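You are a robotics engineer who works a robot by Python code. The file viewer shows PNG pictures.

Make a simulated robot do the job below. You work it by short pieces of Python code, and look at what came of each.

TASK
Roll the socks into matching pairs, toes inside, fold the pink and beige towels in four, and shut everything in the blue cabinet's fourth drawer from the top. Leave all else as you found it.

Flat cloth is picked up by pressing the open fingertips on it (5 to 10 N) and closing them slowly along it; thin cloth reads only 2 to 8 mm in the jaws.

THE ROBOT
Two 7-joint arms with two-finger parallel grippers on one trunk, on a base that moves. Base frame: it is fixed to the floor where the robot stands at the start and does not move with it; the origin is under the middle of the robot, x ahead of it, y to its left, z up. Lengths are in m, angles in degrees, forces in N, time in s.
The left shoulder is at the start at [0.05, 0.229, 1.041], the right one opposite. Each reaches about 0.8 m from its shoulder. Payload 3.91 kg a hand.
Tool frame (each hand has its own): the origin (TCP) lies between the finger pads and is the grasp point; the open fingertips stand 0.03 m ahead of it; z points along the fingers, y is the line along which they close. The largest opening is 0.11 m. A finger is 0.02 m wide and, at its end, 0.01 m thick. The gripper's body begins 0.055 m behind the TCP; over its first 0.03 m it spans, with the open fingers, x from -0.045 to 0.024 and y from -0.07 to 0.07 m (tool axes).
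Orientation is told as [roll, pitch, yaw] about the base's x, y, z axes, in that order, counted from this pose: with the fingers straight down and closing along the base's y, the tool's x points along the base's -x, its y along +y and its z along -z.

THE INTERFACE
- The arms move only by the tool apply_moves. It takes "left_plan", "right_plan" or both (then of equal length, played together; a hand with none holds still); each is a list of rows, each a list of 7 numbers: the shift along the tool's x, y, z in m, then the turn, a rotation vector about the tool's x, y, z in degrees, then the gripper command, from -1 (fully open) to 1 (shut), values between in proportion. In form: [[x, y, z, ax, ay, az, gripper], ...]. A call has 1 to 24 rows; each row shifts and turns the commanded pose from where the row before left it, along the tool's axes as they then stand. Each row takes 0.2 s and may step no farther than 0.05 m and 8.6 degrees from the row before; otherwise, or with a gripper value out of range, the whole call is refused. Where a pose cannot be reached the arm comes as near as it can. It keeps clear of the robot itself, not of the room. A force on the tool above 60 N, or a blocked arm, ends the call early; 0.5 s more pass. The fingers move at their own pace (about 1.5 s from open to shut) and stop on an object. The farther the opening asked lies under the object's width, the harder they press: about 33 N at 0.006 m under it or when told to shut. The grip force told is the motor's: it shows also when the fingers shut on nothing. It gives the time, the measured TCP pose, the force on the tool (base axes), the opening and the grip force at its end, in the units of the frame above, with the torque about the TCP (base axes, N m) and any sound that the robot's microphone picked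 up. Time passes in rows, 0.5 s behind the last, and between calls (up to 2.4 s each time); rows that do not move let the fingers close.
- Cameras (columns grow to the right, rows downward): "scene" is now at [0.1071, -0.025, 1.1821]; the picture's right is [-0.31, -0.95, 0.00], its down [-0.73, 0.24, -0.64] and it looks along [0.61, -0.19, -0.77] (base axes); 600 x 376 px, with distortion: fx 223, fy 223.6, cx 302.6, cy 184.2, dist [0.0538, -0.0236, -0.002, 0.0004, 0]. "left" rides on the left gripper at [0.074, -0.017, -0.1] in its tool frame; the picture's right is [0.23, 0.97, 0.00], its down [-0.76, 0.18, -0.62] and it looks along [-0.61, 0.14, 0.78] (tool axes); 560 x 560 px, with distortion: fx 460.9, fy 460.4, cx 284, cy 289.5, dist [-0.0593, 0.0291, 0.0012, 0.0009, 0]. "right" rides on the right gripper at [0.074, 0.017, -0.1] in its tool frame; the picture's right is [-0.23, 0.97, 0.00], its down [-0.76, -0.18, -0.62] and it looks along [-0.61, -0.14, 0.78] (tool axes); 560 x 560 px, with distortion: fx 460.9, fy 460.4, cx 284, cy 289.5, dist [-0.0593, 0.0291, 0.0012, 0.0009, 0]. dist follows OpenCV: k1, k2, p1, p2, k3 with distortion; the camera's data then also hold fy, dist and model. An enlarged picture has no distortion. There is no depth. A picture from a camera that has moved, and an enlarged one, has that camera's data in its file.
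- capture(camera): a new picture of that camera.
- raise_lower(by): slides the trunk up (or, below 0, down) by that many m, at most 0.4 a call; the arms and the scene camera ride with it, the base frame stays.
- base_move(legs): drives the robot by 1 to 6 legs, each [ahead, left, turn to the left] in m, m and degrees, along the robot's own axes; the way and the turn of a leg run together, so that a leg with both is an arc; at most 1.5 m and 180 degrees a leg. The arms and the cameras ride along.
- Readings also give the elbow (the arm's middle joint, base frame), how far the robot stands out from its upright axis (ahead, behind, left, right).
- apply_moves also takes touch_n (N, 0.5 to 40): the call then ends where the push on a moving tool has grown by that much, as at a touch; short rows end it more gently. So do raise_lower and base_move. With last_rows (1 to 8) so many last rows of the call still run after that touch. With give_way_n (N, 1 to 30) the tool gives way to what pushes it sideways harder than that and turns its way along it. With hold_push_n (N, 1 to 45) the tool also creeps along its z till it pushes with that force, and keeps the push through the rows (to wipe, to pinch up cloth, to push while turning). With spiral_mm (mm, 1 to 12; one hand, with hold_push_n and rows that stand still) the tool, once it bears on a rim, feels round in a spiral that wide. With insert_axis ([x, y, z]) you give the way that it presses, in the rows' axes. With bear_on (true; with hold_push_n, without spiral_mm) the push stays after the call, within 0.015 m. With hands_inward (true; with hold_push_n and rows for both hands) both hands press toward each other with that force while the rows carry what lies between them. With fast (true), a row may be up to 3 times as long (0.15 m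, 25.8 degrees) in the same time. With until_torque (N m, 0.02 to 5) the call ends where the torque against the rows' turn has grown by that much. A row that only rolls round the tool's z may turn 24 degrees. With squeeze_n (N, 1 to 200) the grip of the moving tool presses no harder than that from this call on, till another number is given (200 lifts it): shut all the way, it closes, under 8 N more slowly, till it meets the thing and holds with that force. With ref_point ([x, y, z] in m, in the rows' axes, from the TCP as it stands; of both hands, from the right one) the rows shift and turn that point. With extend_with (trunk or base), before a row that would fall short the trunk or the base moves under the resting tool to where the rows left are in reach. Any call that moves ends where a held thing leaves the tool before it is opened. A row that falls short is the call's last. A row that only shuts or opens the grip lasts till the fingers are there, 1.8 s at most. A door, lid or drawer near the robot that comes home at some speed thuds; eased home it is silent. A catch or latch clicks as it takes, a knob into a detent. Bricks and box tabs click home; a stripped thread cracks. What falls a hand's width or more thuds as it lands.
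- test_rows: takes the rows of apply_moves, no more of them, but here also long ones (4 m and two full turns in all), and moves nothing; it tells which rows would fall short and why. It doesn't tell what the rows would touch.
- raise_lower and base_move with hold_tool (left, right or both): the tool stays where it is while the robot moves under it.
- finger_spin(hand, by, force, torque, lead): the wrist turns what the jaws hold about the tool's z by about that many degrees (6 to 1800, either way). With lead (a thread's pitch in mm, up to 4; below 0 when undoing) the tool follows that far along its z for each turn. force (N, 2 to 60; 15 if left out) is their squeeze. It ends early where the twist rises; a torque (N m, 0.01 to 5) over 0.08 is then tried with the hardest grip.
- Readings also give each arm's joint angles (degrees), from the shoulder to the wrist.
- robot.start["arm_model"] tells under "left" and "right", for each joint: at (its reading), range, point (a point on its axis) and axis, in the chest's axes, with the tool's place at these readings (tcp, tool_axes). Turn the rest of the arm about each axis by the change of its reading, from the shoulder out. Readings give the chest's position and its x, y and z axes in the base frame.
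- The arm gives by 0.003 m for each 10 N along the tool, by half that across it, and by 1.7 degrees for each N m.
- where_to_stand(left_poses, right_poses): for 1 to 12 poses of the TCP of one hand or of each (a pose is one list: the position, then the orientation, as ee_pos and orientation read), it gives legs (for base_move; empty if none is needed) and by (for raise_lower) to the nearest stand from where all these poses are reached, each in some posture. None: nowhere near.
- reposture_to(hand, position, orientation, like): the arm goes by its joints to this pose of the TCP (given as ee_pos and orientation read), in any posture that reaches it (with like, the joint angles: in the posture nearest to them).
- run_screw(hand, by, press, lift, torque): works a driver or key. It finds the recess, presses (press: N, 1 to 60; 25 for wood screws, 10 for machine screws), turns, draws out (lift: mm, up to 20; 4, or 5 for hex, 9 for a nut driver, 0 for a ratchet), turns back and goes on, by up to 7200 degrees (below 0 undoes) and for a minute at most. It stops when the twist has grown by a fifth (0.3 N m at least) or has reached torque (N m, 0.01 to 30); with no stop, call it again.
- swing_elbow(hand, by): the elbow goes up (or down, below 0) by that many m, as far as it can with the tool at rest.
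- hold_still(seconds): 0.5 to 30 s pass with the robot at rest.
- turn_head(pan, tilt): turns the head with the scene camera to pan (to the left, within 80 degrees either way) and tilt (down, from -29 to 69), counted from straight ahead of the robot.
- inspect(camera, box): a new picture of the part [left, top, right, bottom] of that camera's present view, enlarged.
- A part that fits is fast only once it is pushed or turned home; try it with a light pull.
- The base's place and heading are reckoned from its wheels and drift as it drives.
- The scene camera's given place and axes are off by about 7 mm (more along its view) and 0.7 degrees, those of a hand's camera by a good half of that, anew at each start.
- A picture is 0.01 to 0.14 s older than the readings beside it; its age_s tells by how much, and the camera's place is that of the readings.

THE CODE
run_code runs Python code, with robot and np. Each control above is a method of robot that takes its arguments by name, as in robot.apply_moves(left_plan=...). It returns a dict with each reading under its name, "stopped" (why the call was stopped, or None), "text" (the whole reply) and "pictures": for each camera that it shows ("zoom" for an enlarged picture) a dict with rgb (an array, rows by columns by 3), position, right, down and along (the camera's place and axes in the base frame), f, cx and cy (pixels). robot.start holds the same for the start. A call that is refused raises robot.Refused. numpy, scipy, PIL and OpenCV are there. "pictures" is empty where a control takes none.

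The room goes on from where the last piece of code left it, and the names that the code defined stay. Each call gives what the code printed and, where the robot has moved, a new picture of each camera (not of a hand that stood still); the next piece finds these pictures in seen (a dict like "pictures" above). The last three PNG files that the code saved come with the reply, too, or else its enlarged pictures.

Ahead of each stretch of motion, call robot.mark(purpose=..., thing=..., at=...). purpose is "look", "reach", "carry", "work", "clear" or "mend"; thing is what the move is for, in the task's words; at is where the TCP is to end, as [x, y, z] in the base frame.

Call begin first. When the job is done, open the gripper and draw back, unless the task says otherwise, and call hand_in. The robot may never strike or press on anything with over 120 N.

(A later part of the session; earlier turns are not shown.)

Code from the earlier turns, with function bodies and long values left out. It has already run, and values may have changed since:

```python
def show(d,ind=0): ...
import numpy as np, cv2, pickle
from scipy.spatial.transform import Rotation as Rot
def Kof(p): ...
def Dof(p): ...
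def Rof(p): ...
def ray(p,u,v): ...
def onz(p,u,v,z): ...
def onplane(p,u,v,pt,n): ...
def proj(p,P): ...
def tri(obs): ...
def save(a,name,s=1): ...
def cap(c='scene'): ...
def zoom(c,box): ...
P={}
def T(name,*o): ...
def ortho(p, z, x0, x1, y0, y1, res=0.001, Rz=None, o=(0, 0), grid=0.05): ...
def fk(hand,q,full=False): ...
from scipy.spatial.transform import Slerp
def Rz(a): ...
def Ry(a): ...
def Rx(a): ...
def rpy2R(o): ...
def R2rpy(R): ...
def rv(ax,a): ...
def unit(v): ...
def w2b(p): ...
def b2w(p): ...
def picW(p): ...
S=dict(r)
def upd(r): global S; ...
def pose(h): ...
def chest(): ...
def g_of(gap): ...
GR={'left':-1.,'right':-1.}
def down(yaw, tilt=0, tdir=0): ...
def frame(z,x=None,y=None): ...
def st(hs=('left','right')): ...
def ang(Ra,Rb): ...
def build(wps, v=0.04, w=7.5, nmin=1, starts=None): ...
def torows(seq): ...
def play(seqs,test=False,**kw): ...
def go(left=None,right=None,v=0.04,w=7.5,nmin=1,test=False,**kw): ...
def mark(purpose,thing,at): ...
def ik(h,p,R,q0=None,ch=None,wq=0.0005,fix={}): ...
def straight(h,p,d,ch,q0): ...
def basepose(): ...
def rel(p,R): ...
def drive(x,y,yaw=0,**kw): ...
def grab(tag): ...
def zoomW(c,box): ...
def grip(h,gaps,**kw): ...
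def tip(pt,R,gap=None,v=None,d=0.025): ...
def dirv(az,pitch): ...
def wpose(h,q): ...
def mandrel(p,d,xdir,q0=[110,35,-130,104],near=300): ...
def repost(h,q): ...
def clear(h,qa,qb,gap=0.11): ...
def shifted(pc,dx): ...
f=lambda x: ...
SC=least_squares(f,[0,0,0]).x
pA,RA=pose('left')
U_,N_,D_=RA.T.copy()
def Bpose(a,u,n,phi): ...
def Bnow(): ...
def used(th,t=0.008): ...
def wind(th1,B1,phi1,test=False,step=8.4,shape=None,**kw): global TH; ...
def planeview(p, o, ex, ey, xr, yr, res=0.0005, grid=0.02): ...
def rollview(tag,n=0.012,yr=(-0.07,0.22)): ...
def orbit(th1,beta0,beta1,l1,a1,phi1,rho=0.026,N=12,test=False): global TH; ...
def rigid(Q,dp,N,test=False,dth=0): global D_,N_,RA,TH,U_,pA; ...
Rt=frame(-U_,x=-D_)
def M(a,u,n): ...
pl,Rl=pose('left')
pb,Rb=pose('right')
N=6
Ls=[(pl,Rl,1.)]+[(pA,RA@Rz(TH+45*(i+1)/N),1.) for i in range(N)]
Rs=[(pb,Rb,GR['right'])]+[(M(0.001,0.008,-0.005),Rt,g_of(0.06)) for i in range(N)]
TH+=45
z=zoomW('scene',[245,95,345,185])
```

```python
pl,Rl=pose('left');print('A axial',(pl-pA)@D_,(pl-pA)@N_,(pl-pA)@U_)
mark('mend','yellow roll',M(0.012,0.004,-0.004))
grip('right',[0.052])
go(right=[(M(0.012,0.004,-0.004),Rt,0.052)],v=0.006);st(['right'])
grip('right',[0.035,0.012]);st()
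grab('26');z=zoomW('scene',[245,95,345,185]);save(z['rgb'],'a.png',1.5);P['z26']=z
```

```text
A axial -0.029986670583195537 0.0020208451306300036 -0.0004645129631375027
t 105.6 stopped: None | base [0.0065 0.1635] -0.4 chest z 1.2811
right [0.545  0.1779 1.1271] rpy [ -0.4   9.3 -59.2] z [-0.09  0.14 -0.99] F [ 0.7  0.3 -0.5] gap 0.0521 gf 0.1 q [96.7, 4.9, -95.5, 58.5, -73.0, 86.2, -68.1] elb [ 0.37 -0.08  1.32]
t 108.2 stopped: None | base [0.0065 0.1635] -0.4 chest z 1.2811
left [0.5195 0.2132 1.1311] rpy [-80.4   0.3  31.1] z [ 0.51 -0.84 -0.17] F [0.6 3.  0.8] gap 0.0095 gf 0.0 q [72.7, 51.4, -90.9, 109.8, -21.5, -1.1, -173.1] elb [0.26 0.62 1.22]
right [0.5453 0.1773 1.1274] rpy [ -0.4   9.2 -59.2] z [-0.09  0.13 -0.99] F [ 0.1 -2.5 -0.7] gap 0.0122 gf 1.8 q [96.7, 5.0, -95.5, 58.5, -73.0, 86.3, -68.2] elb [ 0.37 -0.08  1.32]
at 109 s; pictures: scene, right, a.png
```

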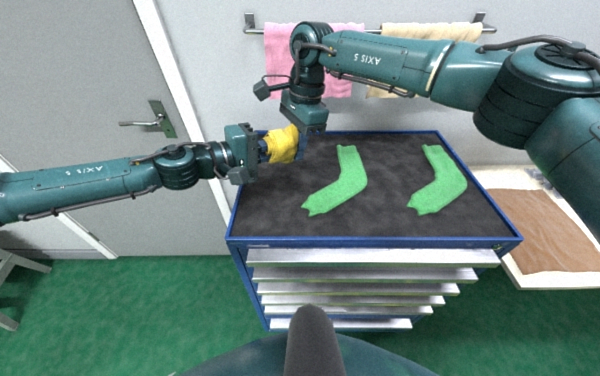

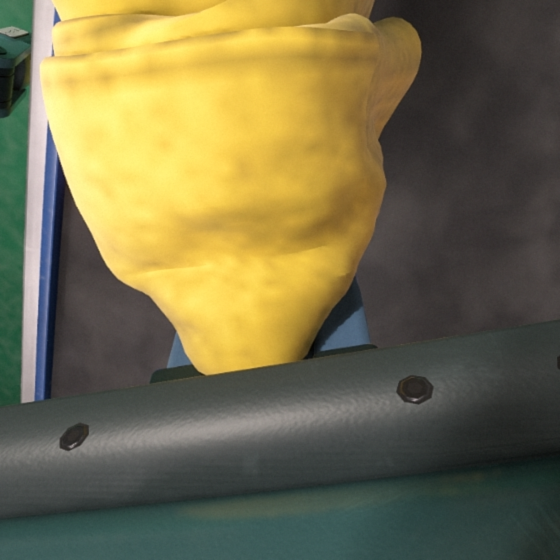

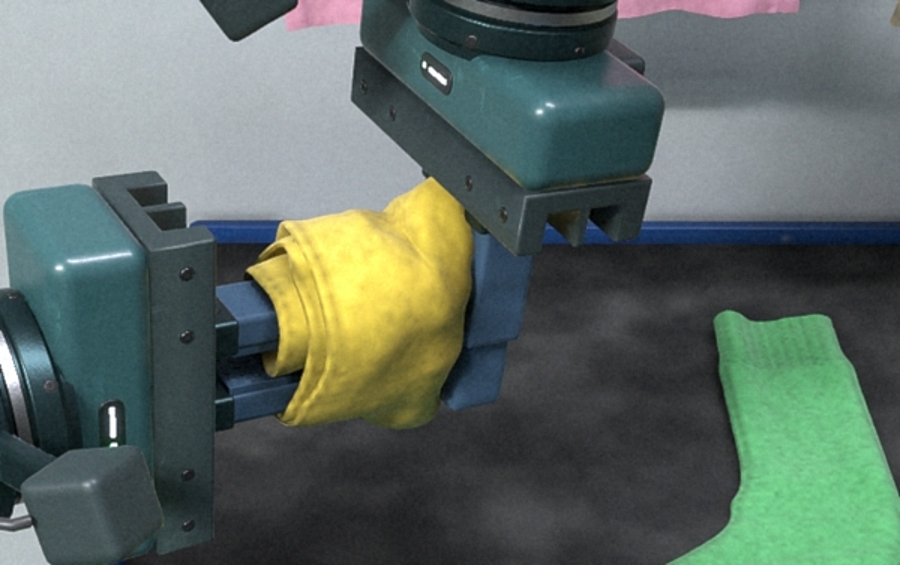

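```python
grip('right',[0.0]);st(['right'])
def leftout(a1,th1,gap,N):
    global TH
    pl,Rl=pose('left');a0=(pl-pA)@D_
    Ls=[(pl,Rl,GR['left'])]+[(M(a0+(a1-a0)*(i+1)/N,0,0),RA@Rz(TH+(th1-TH)*(i+1)/N),g_of(gap)) for i in range(N)]
    r=play({'left':Ls});TH=th1;return r
mark('clear','yellow roll',M(-0.12,0,0))
leftout(-0.045,TH-40,0.013,6);st()
grab('27');z=zoomW('scene',[245,95,345,185]);save(z['rgb'],'a.png',1.5);P['z27']=z
```

```text
t 112.3 stopped: None | base [0.0065 0.1635] -0.4 chest z 1.2811
right [0.5449 0.1774 1.1266] rpy [ -0.5   9.2 -59.1] z [-0.09  0.13 -0.99] F [-0.  -2.5 -0.7] gap 0.003 gf 33.2 q [96.7, 5.0, -95.6, 58.6, -73.0, 86.3, -68.2] elb [ 0.37 -0.08  1.32]
t 114.3 stopped: None | base [0.0065 0.1635] -0.4 chest z 1.2811
left [0.5118 0.2228 1.1326] rpy [-77.9  39.8  38. ] z [ 0.5  -0.85 -0.16] F [ 1.1 -1.  -0.9] gap 0.0122 gf 0.0 q [71.5, 53.6, -89.6, 111.1, -3.9, 0.9, -151.4] elb [0.25 0.63 1.22]
right [0.5452 0.1784 1.1272] rpy [ -0.6   9.1 -59.1] z [-0.09  0.13 -0.99] F [-0.7  1.4 -0.1] gap 0.0034 gf 16.6 q [96.7, 4.7, -95.6, 58.3, -73.0, 86.4, -68.2] elb [ 0.37 -0.07  1.32]
at 115 s; pictures: scene, right, left, a.png
```

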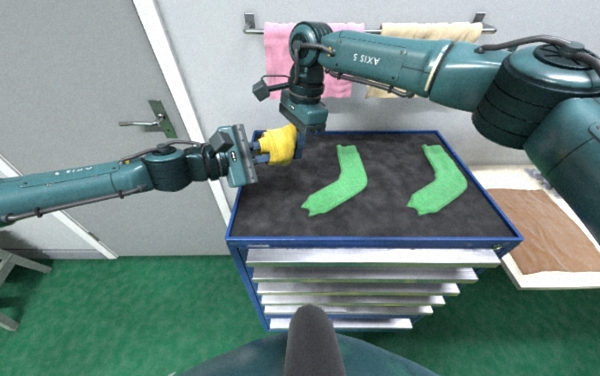

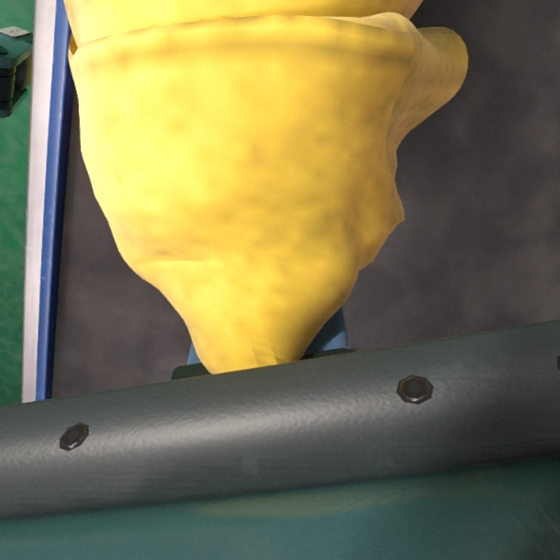

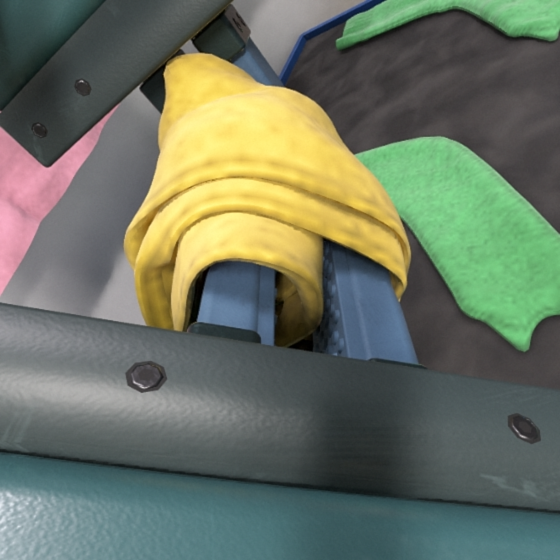

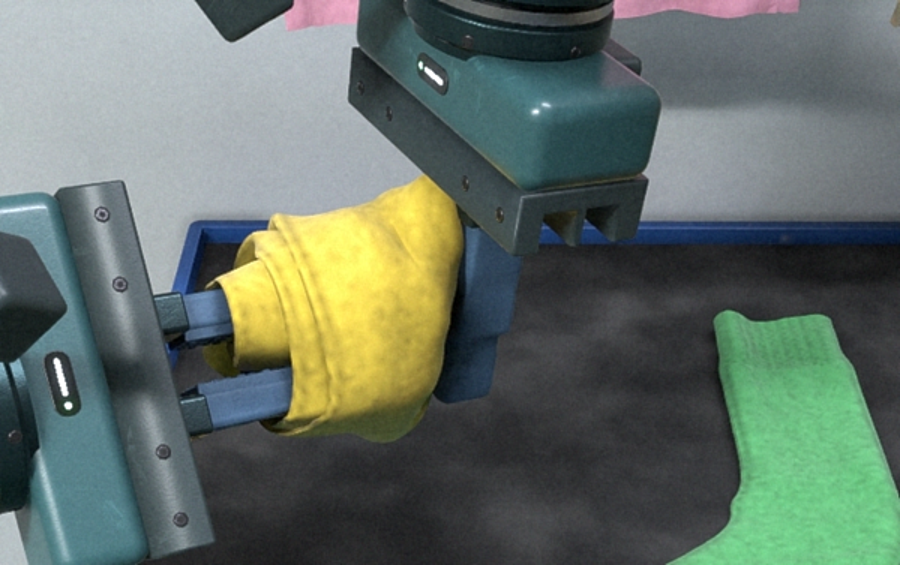

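```python
leftout(-0.060,TH-15,0.013,5);st()
grab('28');z=zoomW('scene',[245,95,345,185]);save(z['rgb'],'a.png',1.5);P['z28']=z
```

```text
t 116.0 stopped: None | base [0.0065 0.1635] -0.4 chest z 1.2811
left [0.5043 0.2376 1.1356] rpy [-73.5  54.1  44.1] z [ 0.5  -0.85 -0.17] F [ 0.7 -0.9  0.2] gap 0.0125 gf 0.1 q [72.3, 56.8, -90.4, 113.3, 2.9, 1.5, -143.0] elb [0.24 0.64 1.22]
right [0.5451 0.1782 1.1273] rpy [ -0.6   9.1 -59.2] z [-0.09  0.13 -0.99] F [ 0.3  1.2 -0.7] gap 0.003 gf 15.8 q [96.7, 4.8, -95.6, 58.3, -73.0, 86.4, -68.1] elb [ 0.37 -0.07  1.32]
at 116 s; pictures: scene, left, a.png
```

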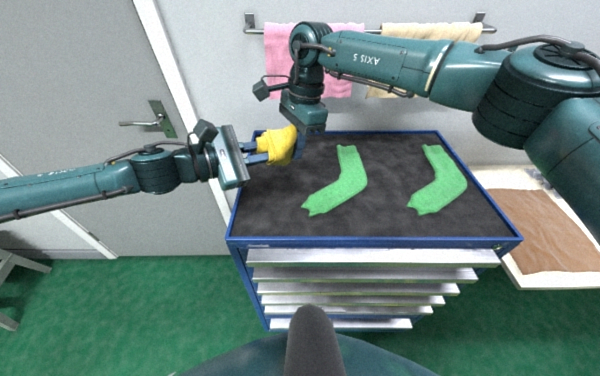

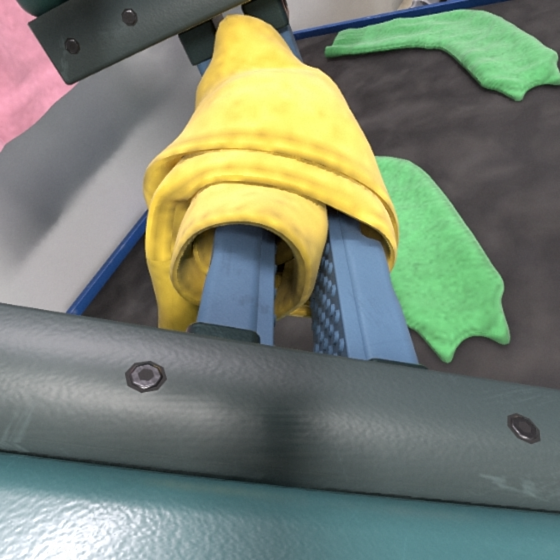

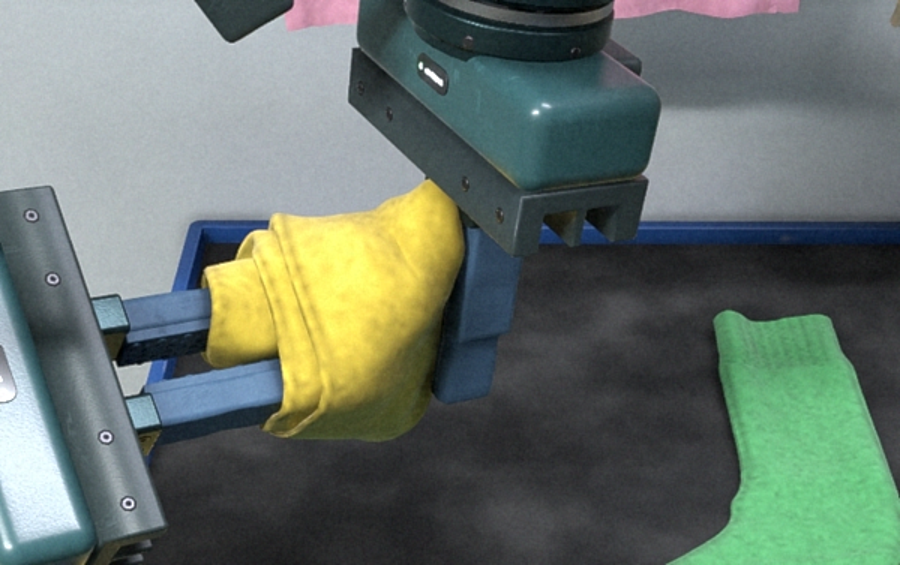

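```python
leftout(-0.125,TH-20,0.013,10);st()
grab('29');z=zoomW('scene',[245,95,345,185]);save(z['rgb'],'a.png',1.5);P['z29']=z
```

```text
t 118.4 stopped: None | base [0.0065 0.1635] -0.4 chest z 1.2811
left [0.471  0.2929 1.1453] rpy [-56.9  72.5  62.6] z [ 0.5  -0.85 -0.16] F [ 0.1 -0.1 -0.1] gap 0.0125 gf 0.0 q [74.8, 69.5, -93.6, 120.0, 10.9, 7.4, -130.8] elb [0.18 0.67 1.25]
right [0.5451 0.1783 1.1273] rpy [ -0.5   9.1 -59.2] z [-0.09  0.13 -0.99] F [ 0.8  0.3 -0.7] gap 0.003 gf 16.2 q [96.7, 4.8, -95.6, 58.4, -73.0, 86.4, -68.1] elb [ 0.37 -0.07  1.32]
at 119 s; pictures: scene, left, a.png
```

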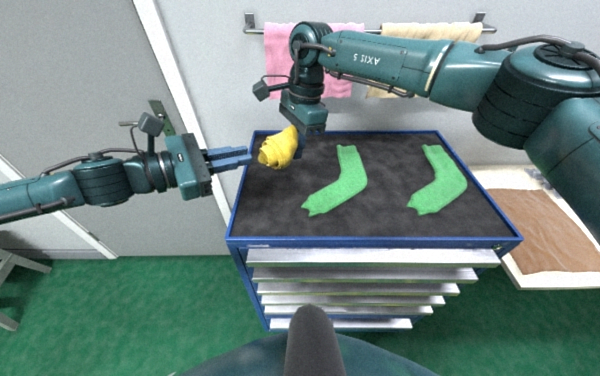

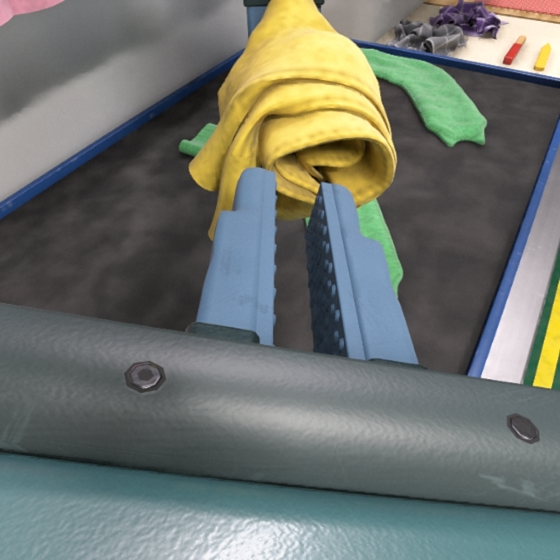

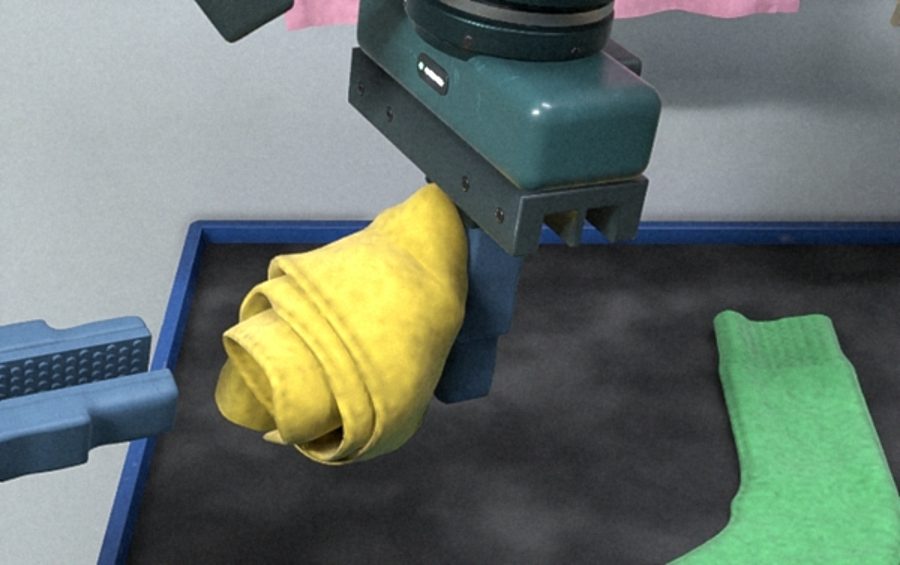

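```python
zl=zoomW('left',[170,0,420,250]);save(zl['rgb'],'a.png',1.4)
zc=shifted(P['z29'],SC);pb,Rb=pose('right')
for nm,a,b in [('core top',(310,130),(224/1.5,335/1.5)),('outer near edge',(392,180),(345/1.5,462/1.5))]:
    X=T(nm,(P['l29'],*a),(zc,*b));print('   in B',Rb.T@(X-pb))
for ax in (0.03,0.05):
  for uv in [(211,238),(200,190),(280,218),(350,208)]:
    X=onplane(P['l29'],*uv,pb+ax*Rb[:,0],Rb[:,0]);print(ax,uv,Rb.T@(X-pb))
save(P['r29']['rgb'],'b.png')
```

```text
core top [0.4874 0.2454 1.158 ] [0.0035 0.0035]
   in B [ 0.091  -0.0153 -0.0164]
outer near edge [0.4685 0.2096 1.1234] [0.0034 0.0034]
   in B [ 0.0648 -0.0497  0.0148]
0.03 (211, 238) [0.03   0.0363 0.0579]
0.03 (200, 190) [0.03   0.0379 0.0298]
0.03 (280, 218) [ 0.03   -0.0008  0.0473]
0.03 (350, 208) [ 0.03   -0.0364  0.0429]
0.05 (211, 238) [0.05   0.0321 0.0453]
0.05 (200, 190) [0.05   0.0335 0.02  ]
0.05 (280, 218) [ 0.05   -0.0014  0.0358]
0.05 (350, 208) [ 0.05   -0.0336  0.0318]
at 119 s; pictures: a.png, b.png
```

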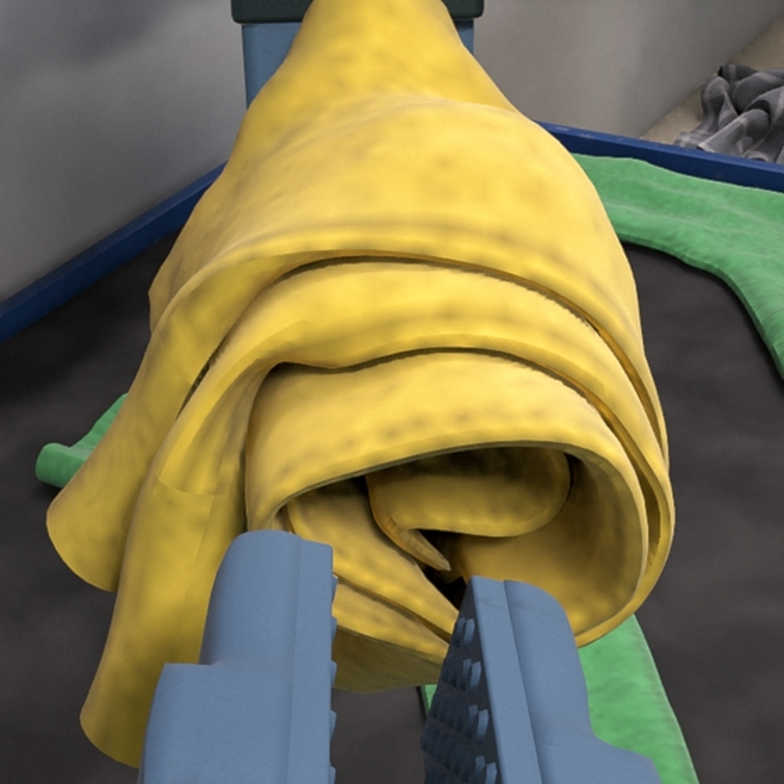

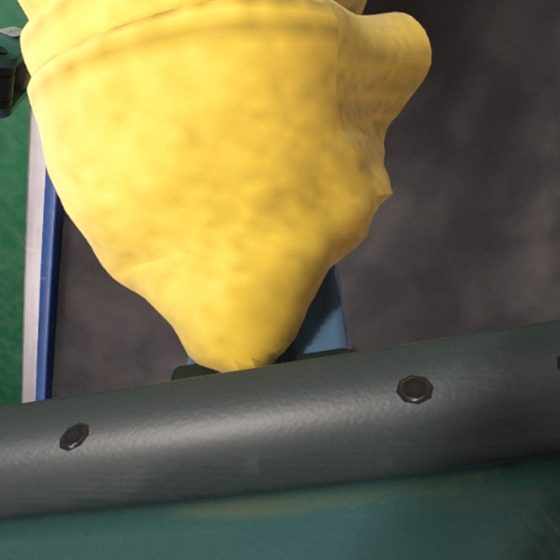

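```python
qw=mandrel((0.47,0.39,1.17),dirv(-47,15),(0,0,1),q0=[80,70,-95,125],near=260);print(np.round(qw),wpose('left',qw)[0],wpose('left',qw)[1][:,2])
q0=np.array(S['left_joint angles'])
for t in np.linspace(0,1,6): print(wpose('left',q0+(np.array(qw)-q0)*t)[0])
ZM=0.961
pb,Rb=pose('right');Rp=down(-180,40,90);print(Rp)
sl=Slerp([0,1],Rot.from_matrix([Rb,Rp]));print(ang(Rb,Rp),sl(0.5).as_matrix()[:,2])
Rw=[((0.50,0.25,1.10),sl(0.6).as_matrix(),None),((0.47,0.292,ZM+0.082),Rp,None),((0.47,0.277,ZM+0.056),Rp,None,0.008),((0.47,0.252,ZM+0.036),Rp,None,0.008)]
go(right=Rw,v=0.03,test=True)
```

```text
[ 129.   82. -144.  127.  132.    0.  132.] [0.4698 0.3885 1.1699] [ 0.7051 -0.6574 -0.2657]
[0.4715 0.2932 1.1449]
[0.4771 0.3128 1.1553]
[0.4811 0.3354 1.1619]
[0.4815 0.3578 1.1654]
[0.4774 0.3764 1.1674]
[0.4698 0.3885 1.1699]
[[ 1.      0.      0.    ]
 [ 0.     -0.766   0.6428]
 [ 0.     -0.6428 -0.766 ]]
121.74832570968523 [-0.2068  0.4185 -0.8843]
24 rows; every row is in reach
at 119 s; pictures: scene
```

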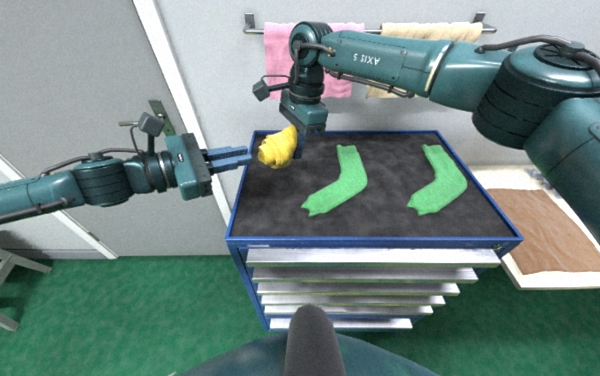

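```python
qw=mandrel((0.47,0.39,1.17),dirv(-47,9),(0,0,1),q0=[80,70,-95,125],near=260);print(np.round(qw))
mark('clear','yellow roll',wpose('left',qw)[0])
repost('left',qw)
mark('carry','yellow roll, parked on the top',Rw[-1][0])
go(right=Rw,v=0.03);st()
grab('30');z=zoomW('scene',[210,150,330,240]);save(z['rgb'],'a.png',1.5);P['z30']=z
```

```text
[ 51.  85. -66. 127. 129.   0. 129.]
t 130.0 stopped: None | base [0.0065 0.1635] -0.4 chest z 1.2775
left [0.4699 0.3885 1.1697] rpy [  0.1  79.8 137.9] z [ 0.73 -0.66 -0.18] F [0.1 0.  0. ] gap 0.0125 gf 0.1 q [59.9, 85.4, -74.6, 126.8, 161.8, 0.0, 97.5] elb [0.1  0.7  1.26]
right [0.4699 0.2525 0.9977] rpy [-40.5   0.2 179.9] z [ 0.    0.65 -0.76] F [ 0.1  1.3 -1.8] gap 0.003 gf 15.2 q [86.1, 14.7, -109.7, 85.1, -69.5, 32.1, 56.0] elb [ 0.36 -0.13  1.25]
at 130 s; pictures: scene, right, left, a.png
```

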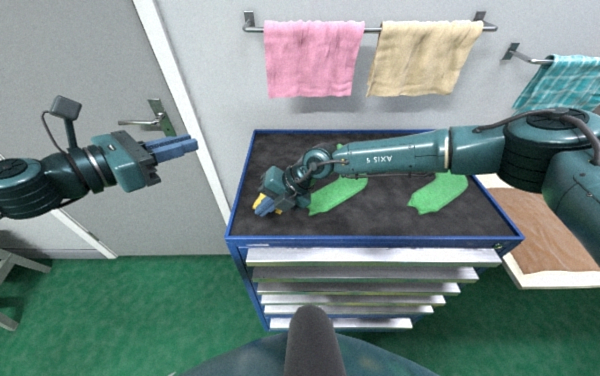

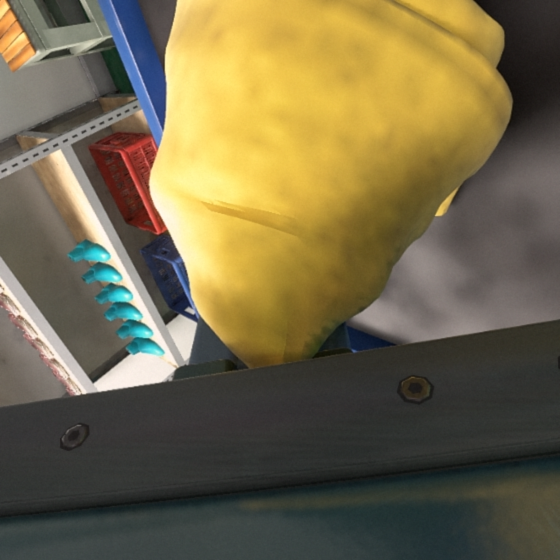

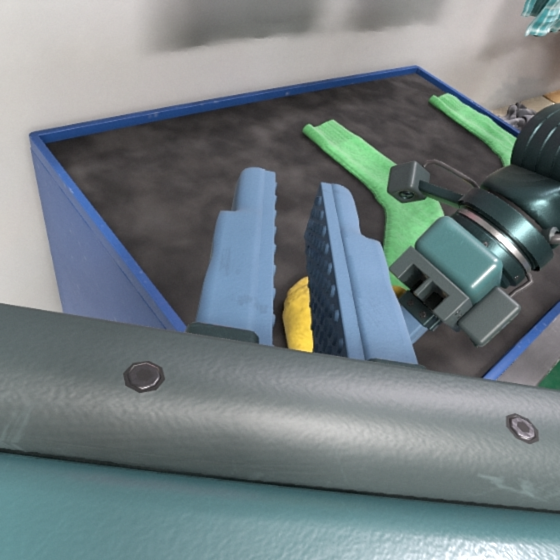

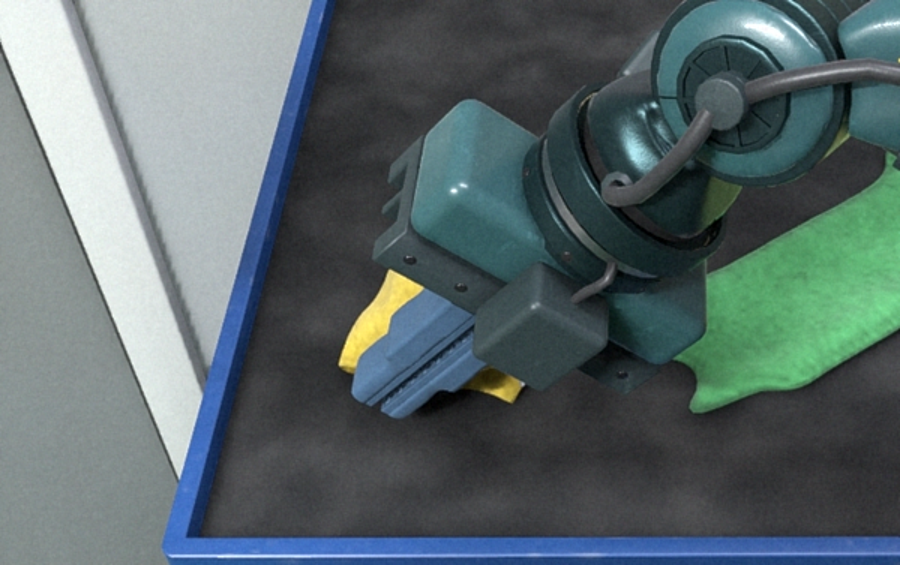

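```python
mark('clear','yellow roll',(0.45,0.2,1.08))
go(right=[((0.47,0.2525,ZM+0.039),Rp,0.022)],v=0.002,nmin=3)
Rw=[((0.447,0.245,ZM+0.05),Rp,0.022,0.01),((0.45,0.20,1.09),down(-165,30,90),0.04)]
go(right=Rw,v=0.025);st(['right'])
grab('31');z=zoomW('scene',[210,150,330,240]);save(z['rgb'],'a.png',1.5);P['z31']=z;save(P['l31']['rgb'],'b.png')
```

```text
t 132.9 stopped: None | base [0.0065 0.1635] -0.4 chest z 1.2775
right [0.4503 0.1999 1.0907] rpy [ -29.2    7.2 -166.9] z [-0.    0.5  -0.87] F [ 0.   0.9 -1.6] gap 0.0399 gf 0.0 q [101.5, 22.0, -108.3, 98.0, -69.1, 46.7, 51.9] elb [ 0.35 -0.17  1.33]
at 133 s; pictures: scene, right, a.png, b.png
```

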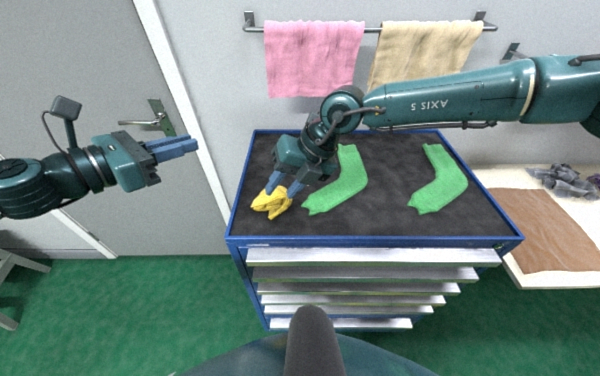

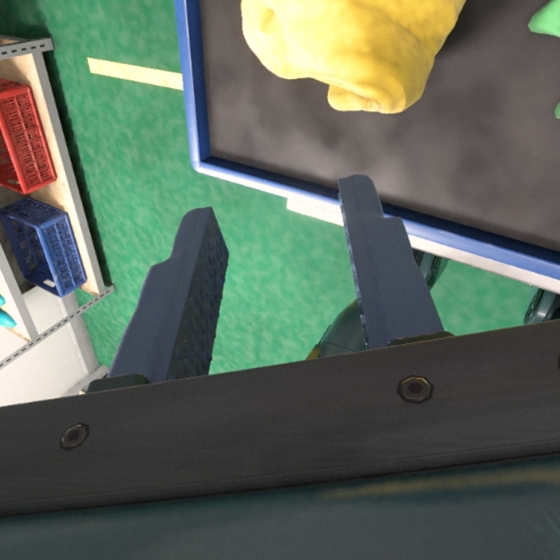

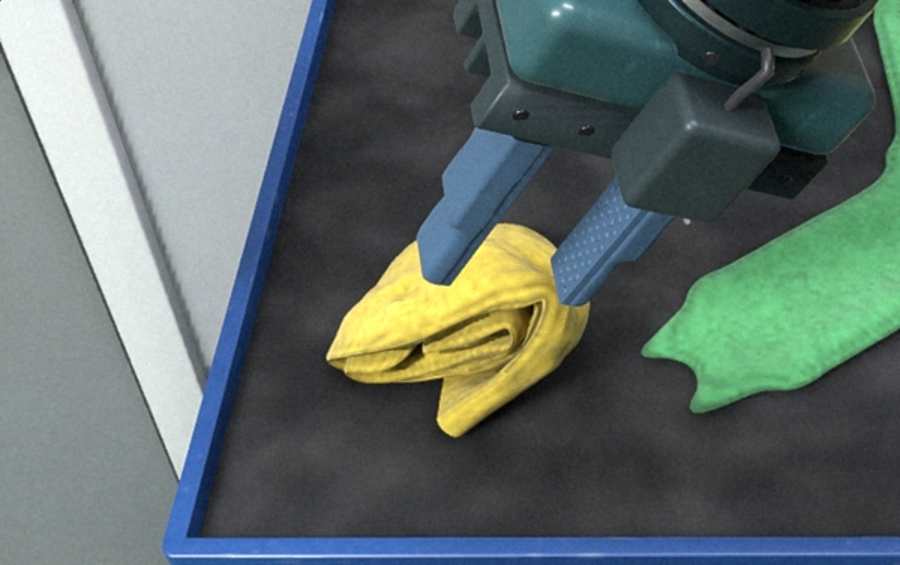

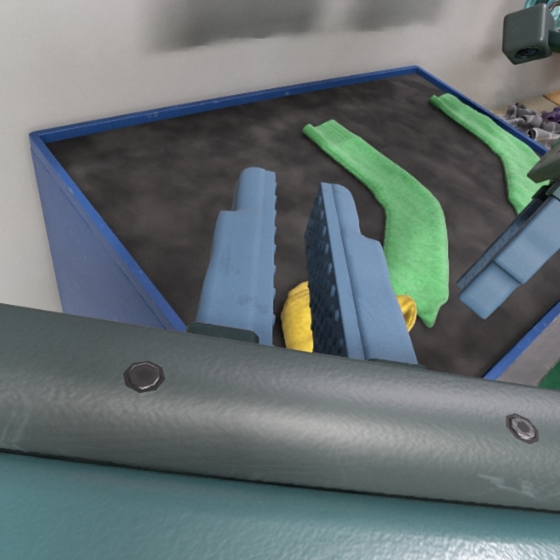

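```python
zb=zoomW('right',[290,220,560,400]);save(zb['rgb'],'a.png',1.2);P['zbase']=zb
Rg=down(-2,35,-2);pb,Rb=pose('right');sl=Slerp([0,1],Rot.from_matrix([Rb,down(-80,15,0),Rg]).__class__.from_matrix([Rb,Rg]))
Rw=[((0.54,-0.03,1.14),down(-85,15,20),0.08),((0.63,-0.262,1.085),Rg,0.08)]
t=go(right=Rw+[((0.69,-0.264,0.992),Rg,None)],v=0.04,w=8.3,test=True)
```

```text
24 rows; every row is in reach
at 133 s; pictures: scene, a.png
```

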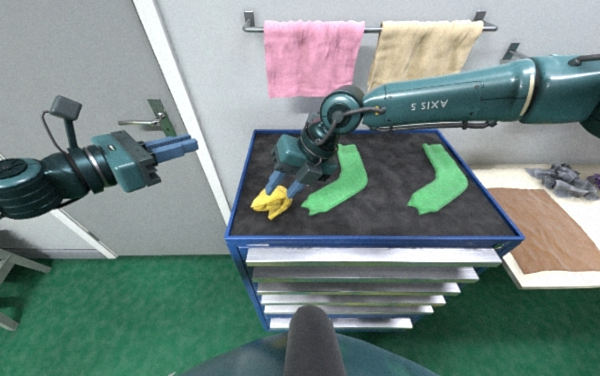

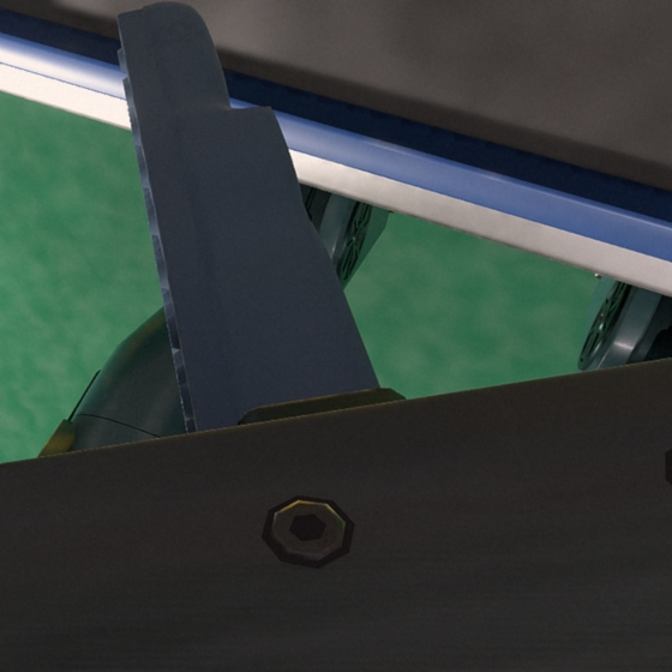

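```python
mark('reach','right green sock',(0.69,-0.264,0.992))
go(right=Rw,v=0.04,w=8.3);st(['right'])
grab('32');z=zoomW('scene',[210,150,330,240]);save(z['rgb'],'a.png',1.5);P['z32']=z
save(ortho(P['r32'],0.968,0.6,0.88,-0.38,-0.1,0.0004,grid=0.02),'b.png')
for k,uv in(('r31',(430,265)),('r31',(540,305)),('r21',(70,45)),('r21',(20,70))): print([onz(P[k],*uv,z) for z in(0.05,0.25)])
```

```text
t 137.8 stopped: None | base [0.0065 0.1635] -0.4 chest z 1.2769
right [ 0.6312 -0.262   1.0861] rpy [ -0.4 -35.   -1.9] z [ 0.57 -0.03 -0.82] F [-0.1  0.5 -0.1] gap 0.0798 gf 0.1 q [101.5, 57.8, -114.5, 76.6, -95.8, 44.7, -153.9] elb [ 0.24 -0.32  1.3 ]
[array([-0.2143,  0.3006,  0.05  ]), array([-0.0831,  0.2741,  0.25  ])]
[array([-0.2265,  0.0019,  0.05  ]), array([-0.0931,  0.0284,  0.25  ])]
[array([-0.024 ,  0.0259,  0.05  ]), array([0.0651, 0.0579, 0.25  ])]
[array([-0.1456, -0.0727,  0.05  ]), array([-0.0372, -0.025 ,  0.25  ])]
at 138 s; pictures: scene, right, a.png, b.png
```

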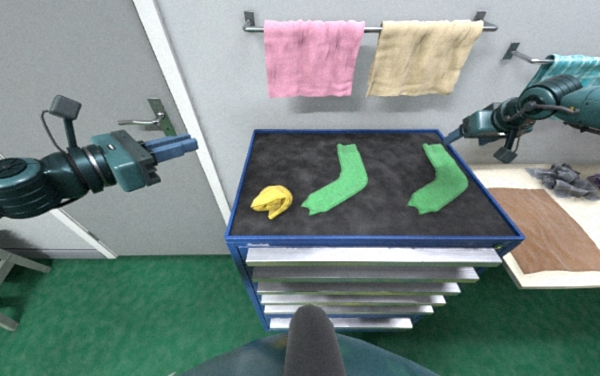

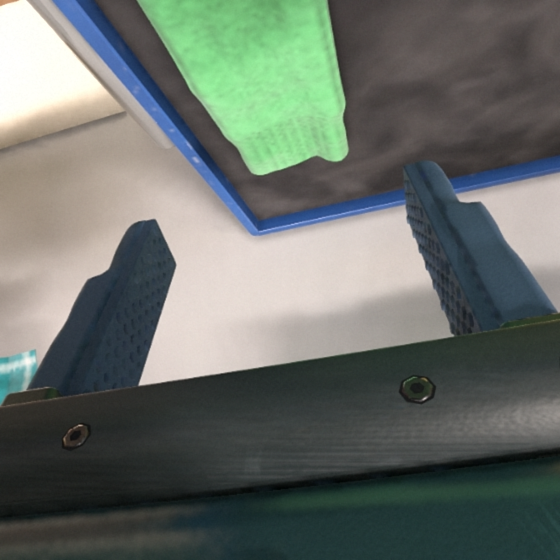

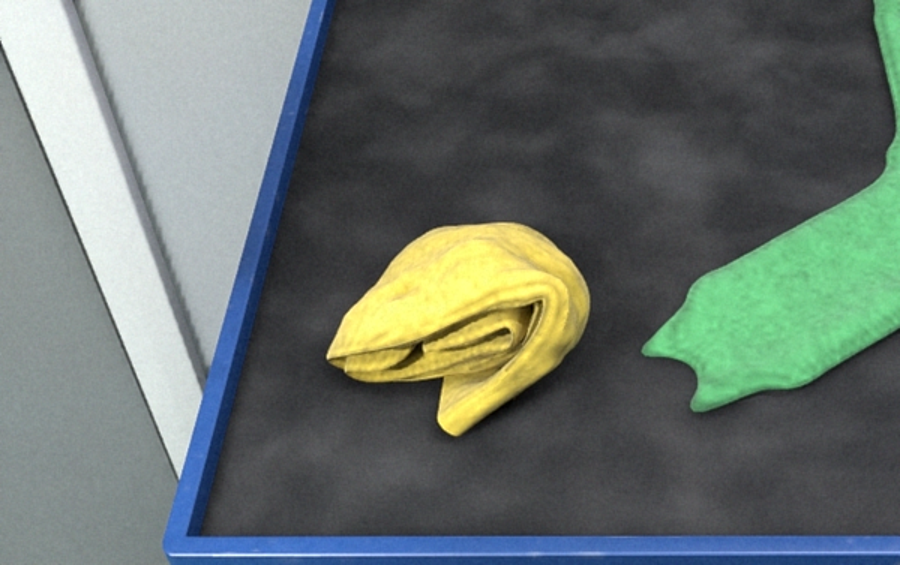

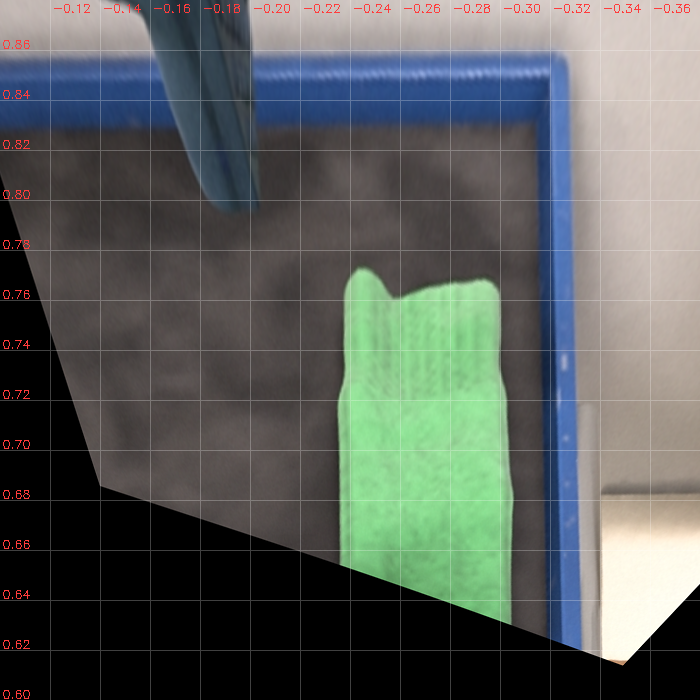

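```python
go(right=[((0.68,-0.263,1.035),Rg,0.078),((0.687,-0.263,1.001),Rg,0.078,0.015)],v=0.03)
go(right=[((0.687,-0.263,0.982),Rg,None)],v=0.004,touch_n=3);st(['right'])
if pose('right')[0][2]<0.996:
    grip('right',[0.06,0.045,0.03,0.0],squeeze_n=15);st(['right'])
```

```text
STOPPED stopped in row 5 (right hand): the force on the tool changed by as much as was asked; the commanded pose now lies on the row's line, as far along as the tool got
t 140.7 stopped: stopped in row 5 (right hand): the force on the tool changed by as much as was asked; the commanded pose now lies on the row's line, as far along as the tool got | base [0.0065 0.1635] -0.4 chest z 1.2769
right [ 0.6866 -0.2625  0.9905] rpy [ -0.3 -35.   -1.9] z [ 0.57 -0.02 -0.82] F [0.2 0.3 0.2] gap 0.0768 gf 0.2 q [84.5, 42.9, -109.7, 50.1, -85.5, 35.1, -167.5] elb [ 0.3  -0.27  1.25]
t 145.3 stopped: None | base [0.0065 0.1635] -0.4 chest z 1.2769
right [ 0.6863 -0.2627  0.9906] rpy [ -0.4 -35.   -1.5] z [ 0.57 -0.02 -0.82] F [0.3 0.2 1.3] gap 0.0053 gf 29.4 q [84.4, 43.0, -109.4, 50.2, -85.6, 35.1, -167.9] elb [ 0.29 -0.27  1.25]
at 145 s; pictures: scene, right
```

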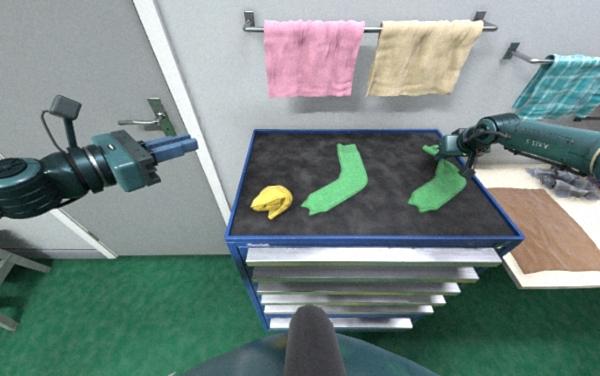

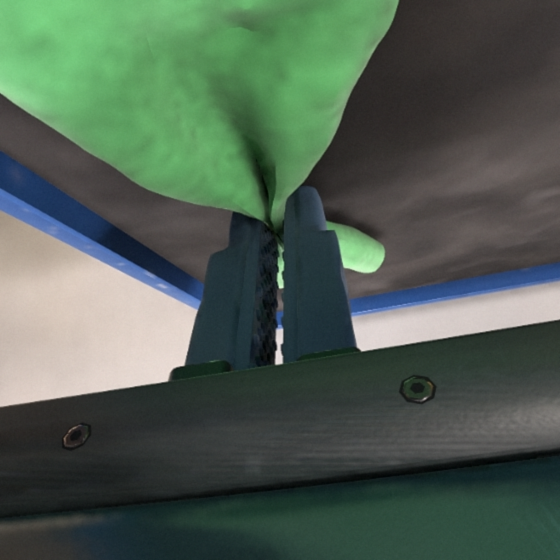

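```python
Rw=[tip((0.69,-0.255,1.07),down(-2,37,-2)),tip((0.57,-0.12,1.25),down(-10,45,-10)),tip((0.465,0.06,1.255),down(-20,45,-20)),tip((0.446,0.102,1.228),down(-23,45,-23),None,0.015)]
go(right=Rw,v=0.03,test=True)
mark('carry','green sock onto its mate',(0.69,0.012,1.01))
go(right=Rw,v=0.03);st(['right'])
grab('33');z=zoomW('scene',[260,50,420,230]);save(z['rgb'],'a.png',1.5);P['z33']=z;save(P['l33']['rgb'],'b.png')
```

```text
23 rows; every row is in reach
t 150.5 stopped: None | base [0.0065 0.1635] -0.4 chest z 1.2765
right [0.4296 0.1077 1.2466] rpy [  0.2 -45.1 -22.9] z [ 0.65 -0.27 -0.71] F [0.6 0.2 0.2] gap 0.0057 gf 16.6 q [126.1, 15.5, -102.0, 117.2, -98.6, 96.1, -60.3] elb [ 0.31 -0.13  1.45]
at 151 s; pictures: scene, right, a.png, b.png
```

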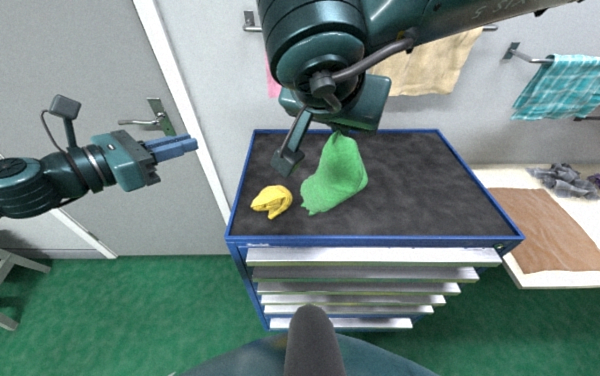

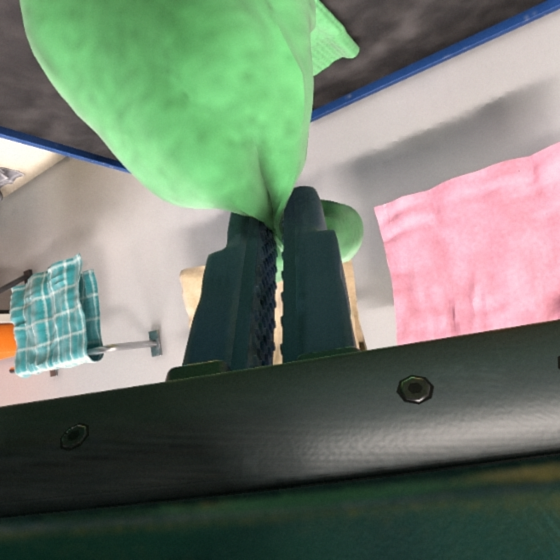

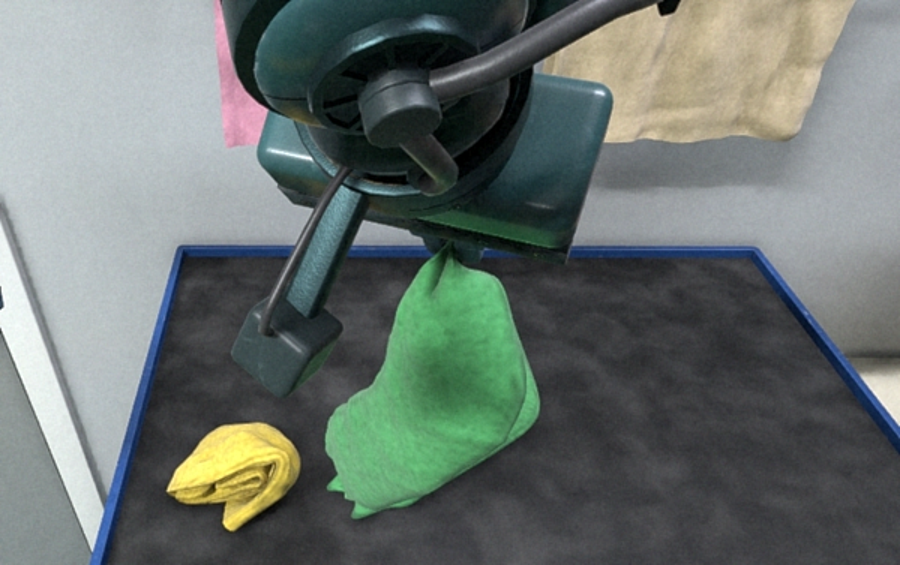

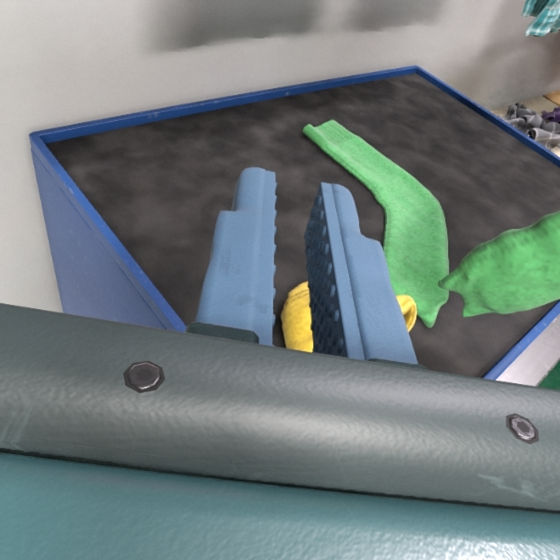

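```python
a=T('hang a',(P['l33'],440,283),(P['z33'],327/1.5,440/1.5))
b=T('hang b',(P['l33'],464,316),(P['z33'],346/1.5,497/1.5))
c=T('lying b',(P['l33'],430,326),(P['z33'],353/1.5,517/1.5))
print(onz(P['z33'],328/1.5,489/1.5,0.968))
```

```text
hang a [0.4913 0.1662 1.0296] [0.0054 0.0054]
hang b [0.4611 0.1506 1.0045] [0.0015 0.0015]
lying b [0.4776 0.1433 0.9614] [0.0007 0.0007]
[0.5006 0.1639 0.968 ]
at 151 s; pictures: none, as the robot has not moved
```

```python
Rw=[tip((0.452,0.10,1.21),down(-23,45,-23)),tip((0.487,0.085,1.185),down(-23,45,-23)),tip((0.567,0.052,1.13),down(-20,42,-20)),tip((0.646,0.025,1.057),down(-10,36,-10)),tip((0.699,0.012,0.987),down(0,30,0))]
go(right=Rw,v=0.02);st(['right'])
grab('34');z=zoomW('scene',[270,110,420,230]);save(z['rgb'],'a.png',1.5);P['z34']=z;save(P['l34']['rgb'],'b.png')
```

```text
t 155.4 stopped: None | base [0.0065 0.1635] -0.4 chest z 1.2765
right [0.6859 0.0125 1.0083] rpy [  0.2 -29.8  -0.2] z [ 0.5   0.   -0.87] F [ 0.   0.4 -0.1] gap 0.0057 gf 16.1 q [90.3, 18.4, -113.5, 59.2, -101.4, 48.6, -128.8] elb [ 0.36 -0.15  1.27]
at 155 s; pictures: scene, right, a.png, b.png
```

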